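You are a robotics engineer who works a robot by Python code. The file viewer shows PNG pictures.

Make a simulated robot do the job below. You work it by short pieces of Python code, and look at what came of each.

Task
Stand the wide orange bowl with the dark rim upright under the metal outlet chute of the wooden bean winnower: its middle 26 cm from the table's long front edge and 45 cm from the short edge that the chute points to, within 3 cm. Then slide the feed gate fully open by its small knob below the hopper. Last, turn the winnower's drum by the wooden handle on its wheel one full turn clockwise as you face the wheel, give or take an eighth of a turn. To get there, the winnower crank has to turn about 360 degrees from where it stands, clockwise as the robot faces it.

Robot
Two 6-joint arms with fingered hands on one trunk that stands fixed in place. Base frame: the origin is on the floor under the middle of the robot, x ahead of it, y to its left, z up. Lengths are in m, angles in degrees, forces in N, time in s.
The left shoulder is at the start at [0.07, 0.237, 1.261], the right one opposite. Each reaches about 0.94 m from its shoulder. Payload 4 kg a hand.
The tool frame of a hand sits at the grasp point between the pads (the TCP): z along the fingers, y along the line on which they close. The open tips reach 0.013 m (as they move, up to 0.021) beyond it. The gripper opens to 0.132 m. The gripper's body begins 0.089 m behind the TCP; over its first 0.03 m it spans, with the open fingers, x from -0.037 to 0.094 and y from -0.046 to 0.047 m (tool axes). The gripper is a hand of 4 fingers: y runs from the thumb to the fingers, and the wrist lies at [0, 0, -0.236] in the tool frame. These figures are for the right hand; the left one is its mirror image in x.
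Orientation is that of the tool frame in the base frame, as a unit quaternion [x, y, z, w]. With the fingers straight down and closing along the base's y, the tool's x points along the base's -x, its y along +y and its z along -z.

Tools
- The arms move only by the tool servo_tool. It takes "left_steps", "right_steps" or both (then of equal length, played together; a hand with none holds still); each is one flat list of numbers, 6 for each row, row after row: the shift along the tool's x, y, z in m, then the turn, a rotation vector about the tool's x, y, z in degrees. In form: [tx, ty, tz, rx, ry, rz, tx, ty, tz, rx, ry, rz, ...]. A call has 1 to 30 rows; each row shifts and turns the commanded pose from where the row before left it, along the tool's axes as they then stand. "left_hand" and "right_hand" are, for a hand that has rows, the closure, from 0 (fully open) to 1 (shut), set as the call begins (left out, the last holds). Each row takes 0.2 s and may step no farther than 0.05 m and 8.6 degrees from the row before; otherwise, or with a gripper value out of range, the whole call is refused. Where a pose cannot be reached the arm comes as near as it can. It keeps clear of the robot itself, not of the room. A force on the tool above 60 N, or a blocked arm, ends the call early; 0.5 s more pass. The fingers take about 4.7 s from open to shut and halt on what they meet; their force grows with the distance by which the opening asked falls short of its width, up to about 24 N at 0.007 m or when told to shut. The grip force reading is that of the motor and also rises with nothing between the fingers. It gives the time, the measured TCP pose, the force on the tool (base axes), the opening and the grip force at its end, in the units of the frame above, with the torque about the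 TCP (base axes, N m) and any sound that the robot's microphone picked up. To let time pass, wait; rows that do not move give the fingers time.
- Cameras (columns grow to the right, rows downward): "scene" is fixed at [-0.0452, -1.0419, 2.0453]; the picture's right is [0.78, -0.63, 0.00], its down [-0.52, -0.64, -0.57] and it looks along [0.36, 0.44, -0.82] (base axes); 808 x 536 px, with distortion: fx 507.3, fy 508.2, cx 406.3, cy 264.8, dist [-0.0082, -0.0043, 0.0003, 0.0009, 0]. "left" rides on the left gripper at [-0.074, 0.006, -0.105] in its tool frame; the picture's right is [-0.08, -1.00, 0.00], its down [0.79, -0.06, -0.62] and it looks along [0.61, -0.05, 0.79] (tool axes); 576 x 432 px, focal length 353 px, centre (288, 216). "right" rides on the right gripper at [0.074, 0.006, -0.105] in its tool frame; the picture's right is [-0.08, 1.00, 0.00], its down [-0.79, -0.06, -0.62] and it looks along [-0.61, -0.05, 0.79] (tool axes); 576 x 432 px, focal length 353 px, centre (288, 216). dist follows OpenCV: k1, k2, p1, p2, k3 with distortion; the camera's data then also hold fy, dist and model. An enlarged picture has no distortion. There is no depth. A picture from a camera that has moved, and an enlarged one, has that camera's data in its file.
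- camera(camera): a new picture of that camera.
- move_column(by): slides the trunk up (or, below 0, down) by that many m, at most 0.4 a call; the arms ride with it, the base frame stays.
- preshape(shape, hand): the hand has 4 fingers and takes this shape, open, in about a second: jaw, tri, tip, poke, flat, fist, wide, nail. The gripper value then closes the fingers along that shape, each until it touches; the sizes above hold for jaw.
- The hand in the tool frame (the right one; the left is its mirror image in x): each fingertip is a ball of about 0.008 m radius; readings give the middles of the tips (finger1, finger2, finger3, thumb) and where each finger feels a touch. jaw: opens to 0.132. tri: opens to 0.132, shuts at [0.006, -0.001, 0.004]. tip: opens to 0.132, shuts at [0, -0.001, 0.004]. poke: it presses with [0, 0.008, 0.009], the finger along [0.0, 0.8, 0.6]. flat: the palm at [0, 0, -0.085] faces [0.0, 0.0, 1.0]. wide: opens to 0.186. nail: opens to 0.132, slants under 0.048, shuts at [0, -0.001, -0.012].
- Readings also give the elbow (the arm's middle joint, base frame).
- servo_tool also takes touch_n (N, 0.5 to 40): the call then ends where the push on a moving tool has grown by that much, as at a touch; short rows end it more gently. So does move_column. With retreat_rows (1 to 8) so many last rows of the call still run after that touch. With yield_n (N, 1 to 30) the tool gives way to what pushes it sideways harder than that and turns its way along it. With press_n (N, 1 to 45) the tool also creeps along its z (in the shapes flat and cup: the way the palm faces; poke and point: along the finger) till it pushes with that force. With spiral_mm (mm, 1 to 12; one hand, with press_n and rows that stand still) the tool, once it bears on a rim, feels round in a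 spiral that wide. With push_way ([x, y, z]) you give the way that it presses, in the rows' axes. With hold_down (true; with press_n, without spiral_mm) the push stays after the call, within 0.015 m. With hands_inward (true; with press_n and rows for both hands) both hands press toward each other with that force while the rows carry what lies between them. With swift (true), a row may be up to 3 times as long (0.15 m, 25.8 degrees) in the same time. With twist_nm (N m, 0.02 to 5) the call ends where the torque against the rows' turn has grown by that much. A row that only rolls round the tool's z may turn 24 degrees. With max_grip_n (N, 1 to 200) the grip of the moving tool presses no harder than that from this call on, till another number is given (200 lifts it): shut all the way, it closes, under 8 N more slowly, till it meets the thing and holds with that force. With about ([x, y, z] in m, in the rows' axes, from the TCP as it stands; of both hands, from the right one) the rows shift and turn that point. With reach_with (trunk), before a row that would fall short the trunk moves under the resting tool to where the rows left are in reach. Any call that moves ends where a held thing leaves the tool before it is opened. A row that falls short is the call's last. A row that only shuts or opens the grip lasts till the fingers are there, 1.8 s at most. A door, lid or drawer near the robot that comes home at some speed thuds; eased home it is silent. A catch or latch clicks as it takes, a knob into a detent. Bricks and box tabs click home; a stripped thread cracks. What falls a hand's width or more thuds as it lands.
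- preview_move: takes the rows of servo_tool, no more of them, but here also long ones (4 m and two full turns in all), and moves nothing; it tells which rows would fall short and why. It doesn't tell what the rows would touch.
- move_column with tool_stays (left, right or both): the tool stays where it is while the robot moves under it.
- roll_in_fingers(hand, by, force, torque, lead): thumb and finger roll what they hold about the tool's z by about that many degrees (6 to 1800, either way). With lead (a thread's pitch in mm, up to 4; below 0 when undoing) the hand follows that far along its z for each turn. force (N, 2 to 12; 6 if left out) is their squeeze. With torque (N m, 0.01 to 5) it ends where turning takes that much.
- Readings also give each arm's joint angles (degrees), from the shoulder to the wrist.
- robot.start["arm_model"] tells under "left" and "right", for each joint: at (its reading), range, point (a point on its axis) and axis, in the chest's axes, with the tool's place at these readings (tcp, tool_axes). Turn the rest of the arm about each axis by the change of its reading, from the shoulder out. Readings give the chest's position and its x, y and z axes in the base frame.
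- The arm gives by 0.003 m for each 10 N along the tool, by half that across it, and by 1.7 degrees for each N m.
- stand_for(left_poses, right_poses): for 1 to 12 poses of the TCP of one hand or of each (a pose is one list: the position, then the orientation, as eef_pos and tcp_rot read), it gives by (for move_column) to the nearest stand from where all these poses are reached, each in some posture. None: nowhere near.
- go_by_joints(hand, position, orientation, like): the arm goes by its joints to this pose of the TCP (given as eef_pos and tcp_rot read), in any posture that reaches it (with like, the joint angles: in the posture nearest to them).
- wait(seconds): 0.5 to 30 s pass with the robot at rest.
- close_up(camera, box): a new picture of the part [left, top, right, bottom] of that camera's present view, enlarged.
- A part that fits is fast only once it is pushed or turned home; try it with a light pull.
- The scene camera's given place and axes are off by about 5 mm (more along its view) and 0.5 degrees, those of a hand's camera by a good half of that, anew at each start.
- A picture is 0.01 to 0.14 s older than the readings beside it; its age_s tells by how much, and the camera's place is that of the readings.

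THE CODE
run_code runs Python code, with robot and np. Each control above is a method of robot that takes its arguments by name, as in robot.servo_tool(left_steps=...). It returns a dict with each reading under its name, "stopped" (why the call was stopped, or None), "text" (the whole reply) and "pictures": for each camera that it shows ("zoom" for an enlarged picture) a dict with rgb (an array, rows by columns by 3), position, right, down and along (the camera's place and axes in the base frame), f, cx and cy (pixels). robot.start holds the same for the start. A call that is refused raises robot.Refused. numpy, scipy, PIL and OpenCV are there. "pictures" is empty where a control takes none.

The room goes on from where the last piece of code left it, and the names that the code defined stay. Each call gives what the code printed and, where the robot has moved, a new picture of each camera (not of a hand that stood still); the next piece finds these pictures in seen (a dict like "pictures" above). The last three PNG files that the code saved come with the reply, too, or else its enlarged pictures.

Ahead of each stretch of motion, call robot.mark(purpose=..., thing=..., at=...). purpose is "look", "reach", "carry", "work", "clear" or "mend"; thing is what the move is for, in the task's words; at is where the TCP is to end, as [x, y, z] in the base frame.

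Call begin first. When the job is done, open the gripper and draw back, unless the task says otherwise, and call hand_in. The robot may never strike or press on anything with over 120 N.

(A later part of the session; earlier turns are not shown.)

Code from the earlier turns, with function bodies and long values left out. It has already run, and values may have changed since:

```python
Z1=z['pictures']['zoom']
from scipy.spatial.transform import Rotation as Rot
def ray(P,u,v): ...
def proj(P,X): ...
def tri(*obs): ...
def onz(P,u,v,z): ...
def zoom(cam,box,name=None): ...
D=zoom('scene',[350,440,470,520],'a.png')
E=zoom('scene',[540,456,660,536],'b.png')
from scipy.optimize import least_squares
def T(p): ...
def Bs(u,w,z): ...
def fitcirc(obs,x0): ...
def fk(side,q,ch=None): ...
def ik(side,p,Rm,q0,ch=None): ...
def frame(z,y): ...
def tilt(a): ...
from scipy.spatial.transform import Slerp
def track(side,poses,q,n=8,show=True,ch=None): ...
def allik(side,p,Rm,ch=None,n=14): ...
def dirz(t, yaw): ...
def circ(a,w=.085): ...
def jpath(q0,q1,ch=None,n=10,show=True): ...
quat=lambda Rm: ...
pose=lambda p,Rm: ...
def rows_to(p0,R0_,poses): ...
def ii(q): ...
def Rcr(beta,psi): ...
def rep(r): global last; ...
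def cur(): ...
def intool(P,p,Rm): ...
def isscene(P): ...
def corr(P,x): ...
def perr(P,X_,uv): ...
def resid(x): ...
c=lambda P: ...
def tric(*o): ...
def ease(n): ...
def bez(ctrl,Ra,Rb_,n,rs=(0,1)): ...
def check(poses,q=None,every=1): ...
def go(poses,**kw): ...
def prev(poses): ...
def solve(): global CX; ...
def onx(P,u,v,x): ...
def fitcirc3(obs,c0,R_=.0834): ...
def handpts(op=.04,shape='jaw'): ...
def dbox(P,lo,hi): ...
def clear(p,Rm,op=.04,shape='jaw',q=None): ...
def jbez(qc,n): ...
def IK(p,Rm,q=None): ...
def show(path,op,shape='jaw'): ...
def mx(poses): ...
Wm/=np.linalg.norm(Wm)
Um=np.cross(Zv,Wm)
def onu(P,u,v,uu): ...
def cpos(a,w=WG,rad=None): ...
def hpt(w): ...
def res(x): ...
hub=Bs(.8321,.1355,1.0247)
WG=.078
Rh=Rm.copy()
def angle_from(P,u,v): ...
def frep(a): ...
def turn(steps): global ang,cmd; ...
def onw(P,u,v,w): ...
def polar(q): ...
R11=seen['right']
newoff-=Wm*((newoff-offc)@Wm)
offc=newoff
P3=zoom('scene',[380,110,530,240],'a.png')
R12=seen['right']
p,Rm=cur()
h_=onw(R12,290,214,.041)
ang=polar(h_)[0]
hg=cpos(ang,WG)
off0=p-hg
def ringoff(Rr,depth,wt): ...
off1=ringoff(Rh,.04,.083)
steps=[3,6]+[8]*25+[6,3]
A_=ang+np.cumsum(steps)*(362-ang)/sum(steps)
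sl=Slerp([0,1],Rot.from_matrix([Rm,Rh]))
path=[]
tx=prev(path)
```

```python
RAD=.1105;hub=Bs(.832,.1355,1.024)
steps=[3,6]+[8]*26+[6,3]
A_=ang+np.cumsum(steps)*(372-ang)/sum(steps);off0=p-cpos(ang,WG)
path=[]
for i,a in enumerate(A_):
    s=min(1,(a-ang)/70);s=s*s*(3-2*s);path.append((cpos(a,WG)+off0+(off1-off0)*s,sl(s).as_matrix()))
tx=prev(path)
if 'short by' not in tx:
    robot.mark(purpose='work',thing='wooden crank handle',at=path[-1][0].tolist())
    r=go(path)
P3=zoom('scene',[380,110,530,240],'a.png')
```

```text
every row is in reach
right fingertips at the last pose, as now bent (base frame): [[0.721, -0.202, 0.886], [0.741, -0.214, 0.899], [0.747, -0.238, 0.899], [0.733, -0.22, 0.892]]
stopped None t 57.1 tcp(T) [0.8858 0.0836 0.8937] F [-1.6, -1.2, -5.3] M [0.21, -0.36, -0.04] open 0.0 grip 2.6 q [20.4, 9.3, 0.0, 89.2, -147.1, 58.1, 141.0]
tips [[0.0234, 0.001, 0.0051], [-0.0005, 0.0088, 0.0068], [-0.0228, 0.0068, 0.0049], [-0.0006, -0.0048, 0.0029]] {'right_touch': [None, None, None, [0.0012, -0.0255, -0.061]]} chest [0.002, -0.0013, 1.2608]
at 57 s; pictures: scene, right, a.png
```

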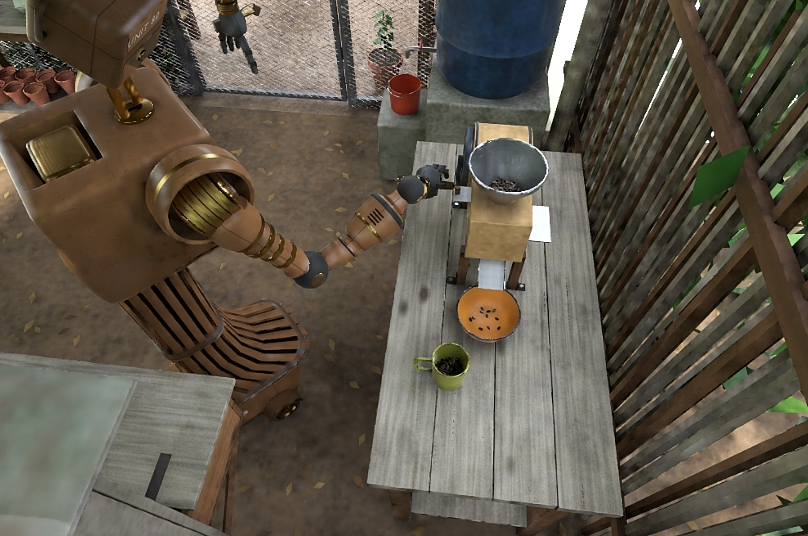

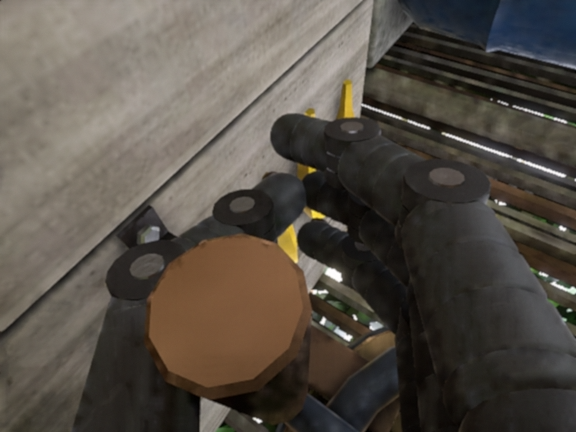

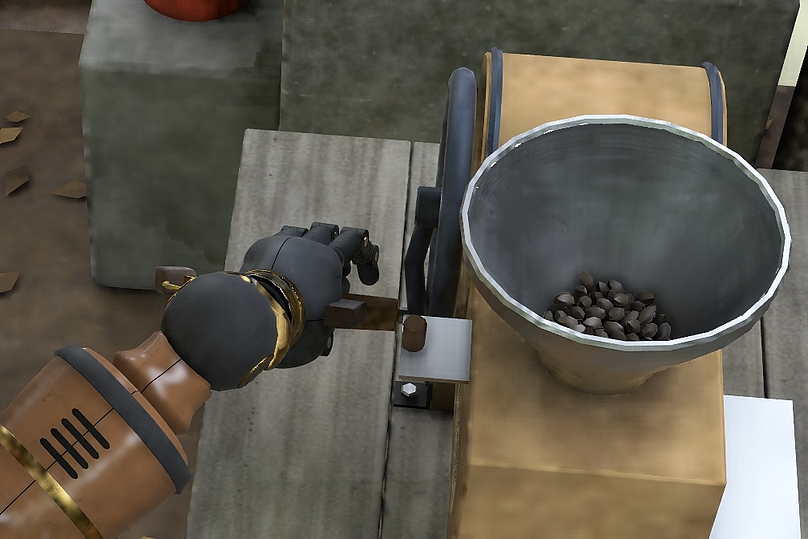

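```python
R13=seen['right'];p,Rm=cur()
a_end,r_=polar(onw(R13,227,310,.041));print('angle',a_end,r_,'handle in tool',Rm.T@(cpos(a_end,.065)-p))
def hclear(p,Rm,op):
    S=handpts(op);P=p+S[:,:3]@Rm.T;a=cpos(a_end,.041);b=cpos(a_end,.131);t=(P-a)@Wm;rr=np.linalg.norm(P-a-np.outer(t,Wm),axis=1)
    return round(float((np.hypot(np.maximum(rr-.014,0),np.maximum(-t,0))-S[:,3]).min()),3)
pend=Bs(.72,-.04,1.0)
path=bez([p,p-.02*Rm[:,1]-.02*Rm[:,2]-.015*Wm,p-.07*Rm[:,2]-.07*Wm,pend],Rm,Rm,20)
for i,(pp_,RR) in enumerate(path):
    op=min(.132,max(0,.028*(.2*(i+1)-.3)));print(np.round(T(pp_),3),round(op,3),hclear(pp_,RR,op),min(clear(pp_,RR,op).items(),key=lambda a:a[1]))
check(path,every=4);tx=prev(path)
```

```text
angle 0.6681430065090934 0.10974022894887794 handle in tool [ 0.002  -0.0148 -0.0577]
[0.885 0.083 0.894] 0 -0.001 ('wheel', 0.022)
[0.883 0.082 0.893] 0.003 0.001 ('wheel', 0.023)
[0.881 0.079 0.893] 0.008 0.004 ('wheel', 0.025)
[0.877 0.076 0.894] 0.014 0.008 ('wheel', 0.028)
[0.873 0.071 0.895] 0.02 0.01 ('wheel', 0.033)
[0.867 0.064 0.897] 0.025 0.012 ('wheel', 0.04)
[0.861 0.056 0.901] 0.031 0.012 ('wheel', 0.047)
[0.853 0.047 0.905] 0.036 0.008 ('wheel', 0.056)
[0.844 0.037 0.912] 0.042 0.006 ('wheel', 0.066)
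[0.834 0.027 0.92 ] 0.048 0.01 ('wheel', 0.077)
[0.823 0.016 0.929] 0.053 0.021 ('wheel', 0.088)
[0.81  0.005 0.939] 0.059 0.036 ('table', 0.096)
[ 0.796 -0.005  0.949] 0.064 0.054 ('table', 0.105)
[ 0.781 -0.014  0.96 ] 0.07 0.072 ('table', 0.114)
[ 0.766 -0.022  0.97 ] 0.076 0.09 ('table', 0.123)
[ 0.752 -0.029  0.98 ] 0.081 0.107 ('table', 0.131)
[ 0.739 -0.034  0.988] 0.087 0.123 ('wheel', 0.137)
[ 0.729 -0.037  0.994] 0.092 0.135 ('wheel', 0.141)
[ 0.722 -0.039  0.999] 0.098 0.143 ('wheel', 0.143)
[ 0.72 -0.04  1.  ] 0.104 0.147 ('table', 0.143)
0 [0.885 0.083 0.894] [20, 9, 89, -147, 58, 141] 0.0
4 [0.873 0.071 0.895] [18, 10, 93, -147, 59, 142] 0.0
8 [0.844 0.037 0.912] [12, 11, 104, -148, 63, 147] 0.0
12 [ 0.796 -0.005  0.949] [4, 17, 120, -147, 68, 155] 0.0
16 [ 0.739 -0.034  0.988] [-3, 33, 132, -142, 66, 169] 0.0
17 [ 0.729 -0.037  0.994] [-4, 36, 134, -141, 65, 172] 0.0023
18 [ 0.722 -0.039  0.999] [-4, 37, 135, -140, 65, 172] 0.0081
19 [ 0.72 -0.04  1.  ] [-4, 38, 135, -140, 65, 172] 0.0102
right hand would fall short: row 19 (row 19: joint 6 at its end (1 is at the shoulder); short by 0.01 m and 0.0 degrees; another posture of the arm reaches the last pose; with reach_with the robot looks for a place from which the rows are in reach)
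right fingertips at the last pose, as now bent (base frame): [[0.522, -0.225, 0.996], [0.538, -0.241, 1.006], [0.548, -0.261, 1.009], [0.53, -0.247, 0.997]]
at 57 s; pictures: scene
```

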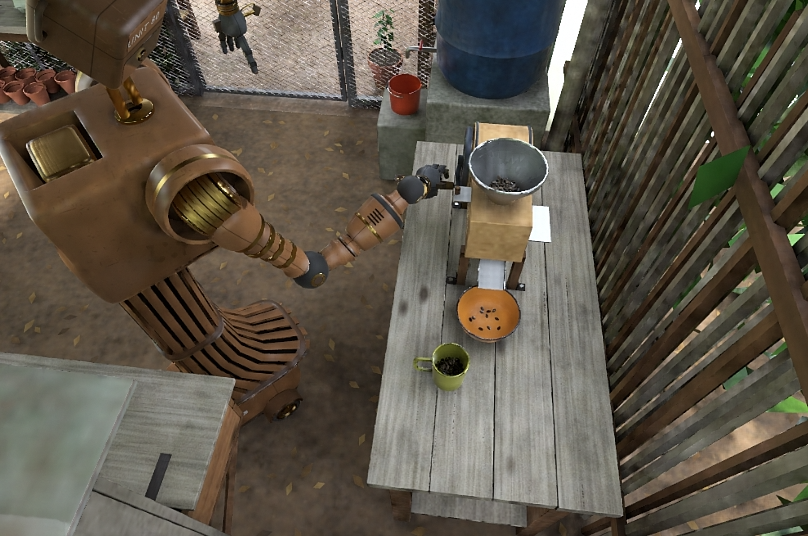

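```python
pend=Bs(.735,-.04,.965)
path=bez([p,p-.022*Rm[:,1]-.02*Rm[:,2]-.015*Wm,p-.012*Rm[:,1]-.06*Rm[:,2]-.075*Wm,pend],Rm,Rm,24)
print([hclear(pp_,RR,min(.132,max(0,.028*(.2*(i+1)-.3)))) for i,(pp_,RR) in enumerate(path)])
tx=prev(path)
if 'short by' not in tx:
    robot.mark(purpose='clear',thing='wooden crank handle',at=pend.tolist())
    r=go(path,right_hand=0.0)
Q1=zoom('scene',[412,150,502,220],'a.png')
Q2=zoom('scene',[440,255,560,350],'b.png')
Q3=zoom('scene',[340,110,660,520],'c.png')
```

```text
[-0.001, 0.0, 0.003, 0.006, 0.01, 0.014, 0.016, 0.019, 0.017, 0.016, 0.014, 0.014, 0.016, 0.023, 0.033, 0.045, 0.057, 0.07, 0.082, 0.092, 0.102, 0.109, 0.114, 0.117]
every row is in reach
right fingertips at the last pose, as now bent (base frame): [[0.533, -0.215, 0.961], [0.549, -0.23, 0.971], [0.559, -0.251, 0.974], [0.54, -0.237, 0.962]]
stopped None t 63.7 tcp(T) [ 0.7343 -0.0437  0.9685] F [0.0, 0.2, 0.9] M [0.01, 0.0, 0.01] open 0.1321 grip 0.0 q [-5.3, 30.4, 0.0, 132.4, -144.1, 65.1, 167.3]
tips [[0.0226, 0.0743, 0.0054], [0.0001, 0.074, 0.0056], [-0.024, 0.0742, 0.0049], [0.0008, -0.0763, 0.0045]] {} chest [0.0013, -0.0006, 1.26]
at 64 s; pictures: scene, right, a.png, b.png, c.png
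```

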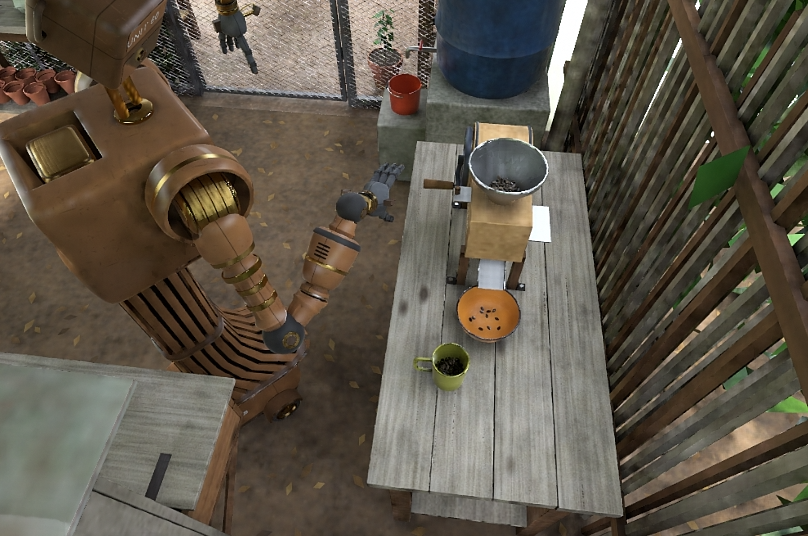

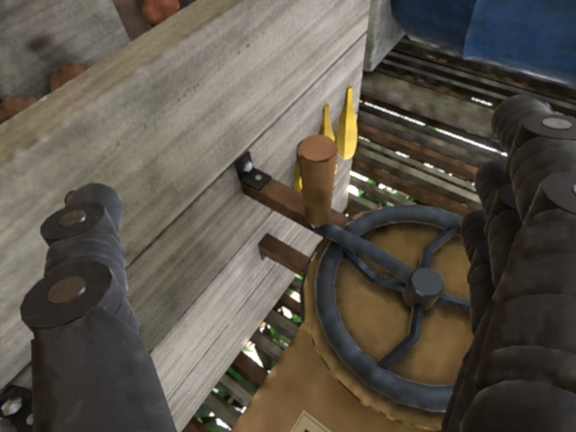

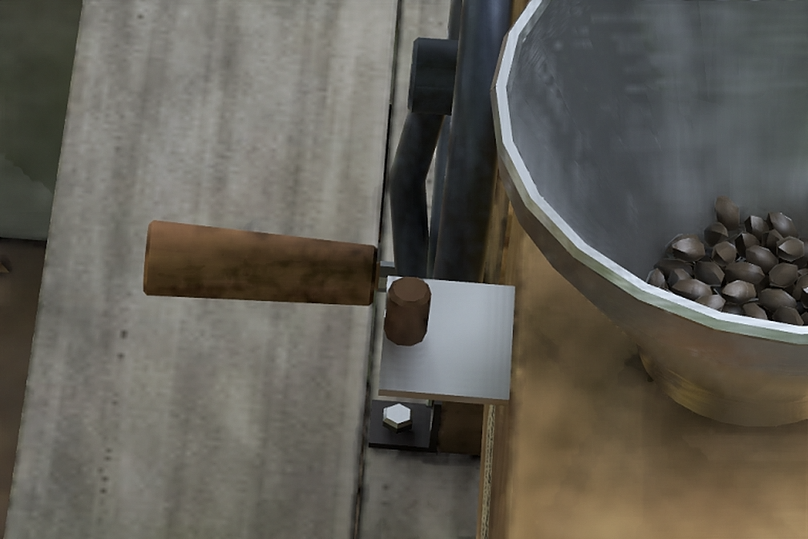

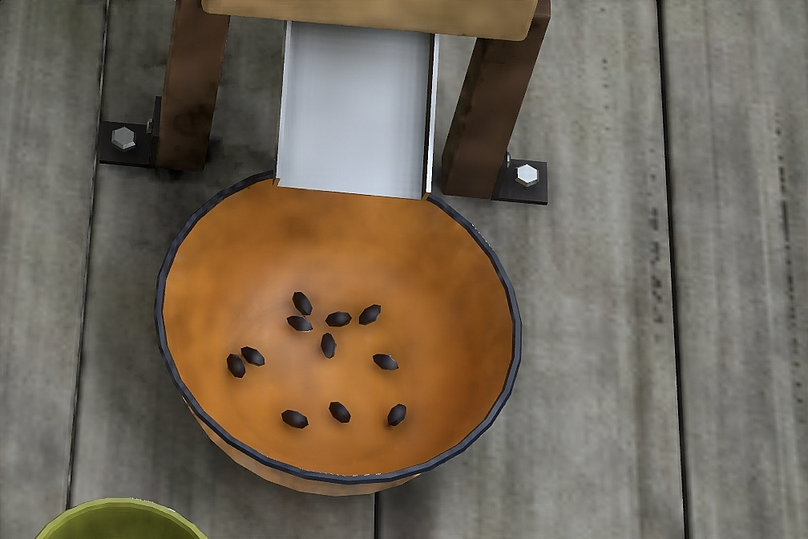

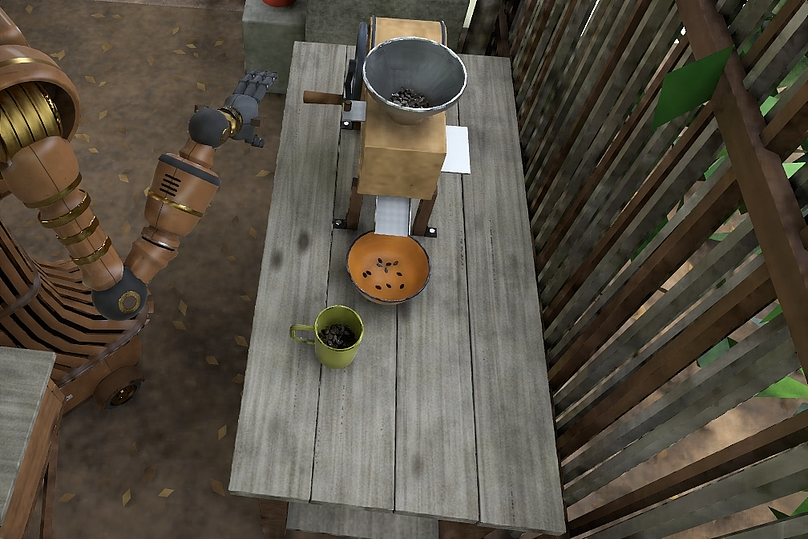

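```python
zt=.80
c1=onz(c(D),114,293,zt);c2=onz(c(E),559,398,zt);c3=onz(c(Z1),206,85,zt)
eu=(c3-c1)/np.linalg.norm(c3-c1);ew=(c2-c1)/np.linalg.norm(c2-c1)
Pp=np.array([onz(c(Q2),u,v,.864) for u,v in [(159,310),(517,335),(200,214),(470,232),(480,420),(380,478),(300,475),(205,411)]])
s=least_squares(lambda x:np.linalg.norm(Pp[:,:2]-x[:2],axis=1)-x[2],[.55,-.65,.08]);b=np.r_[s.x[:2],zt]
print('from front',(b-c1)@ew,'from short',(b-c1)@eu,'R',s.x[2],'crank',polar(onw(seen['right'],317,147,.041)))
```

```text
from front 0.25786917212229227 from short 0.44704062561364366 R 0.08263301687056383 crank (1.2124599945991374, 0.11197033438863983)
at 64 s; pictures: none, as the robot has not moved
```

Request:
hand_in()

```text
Handed in.
```

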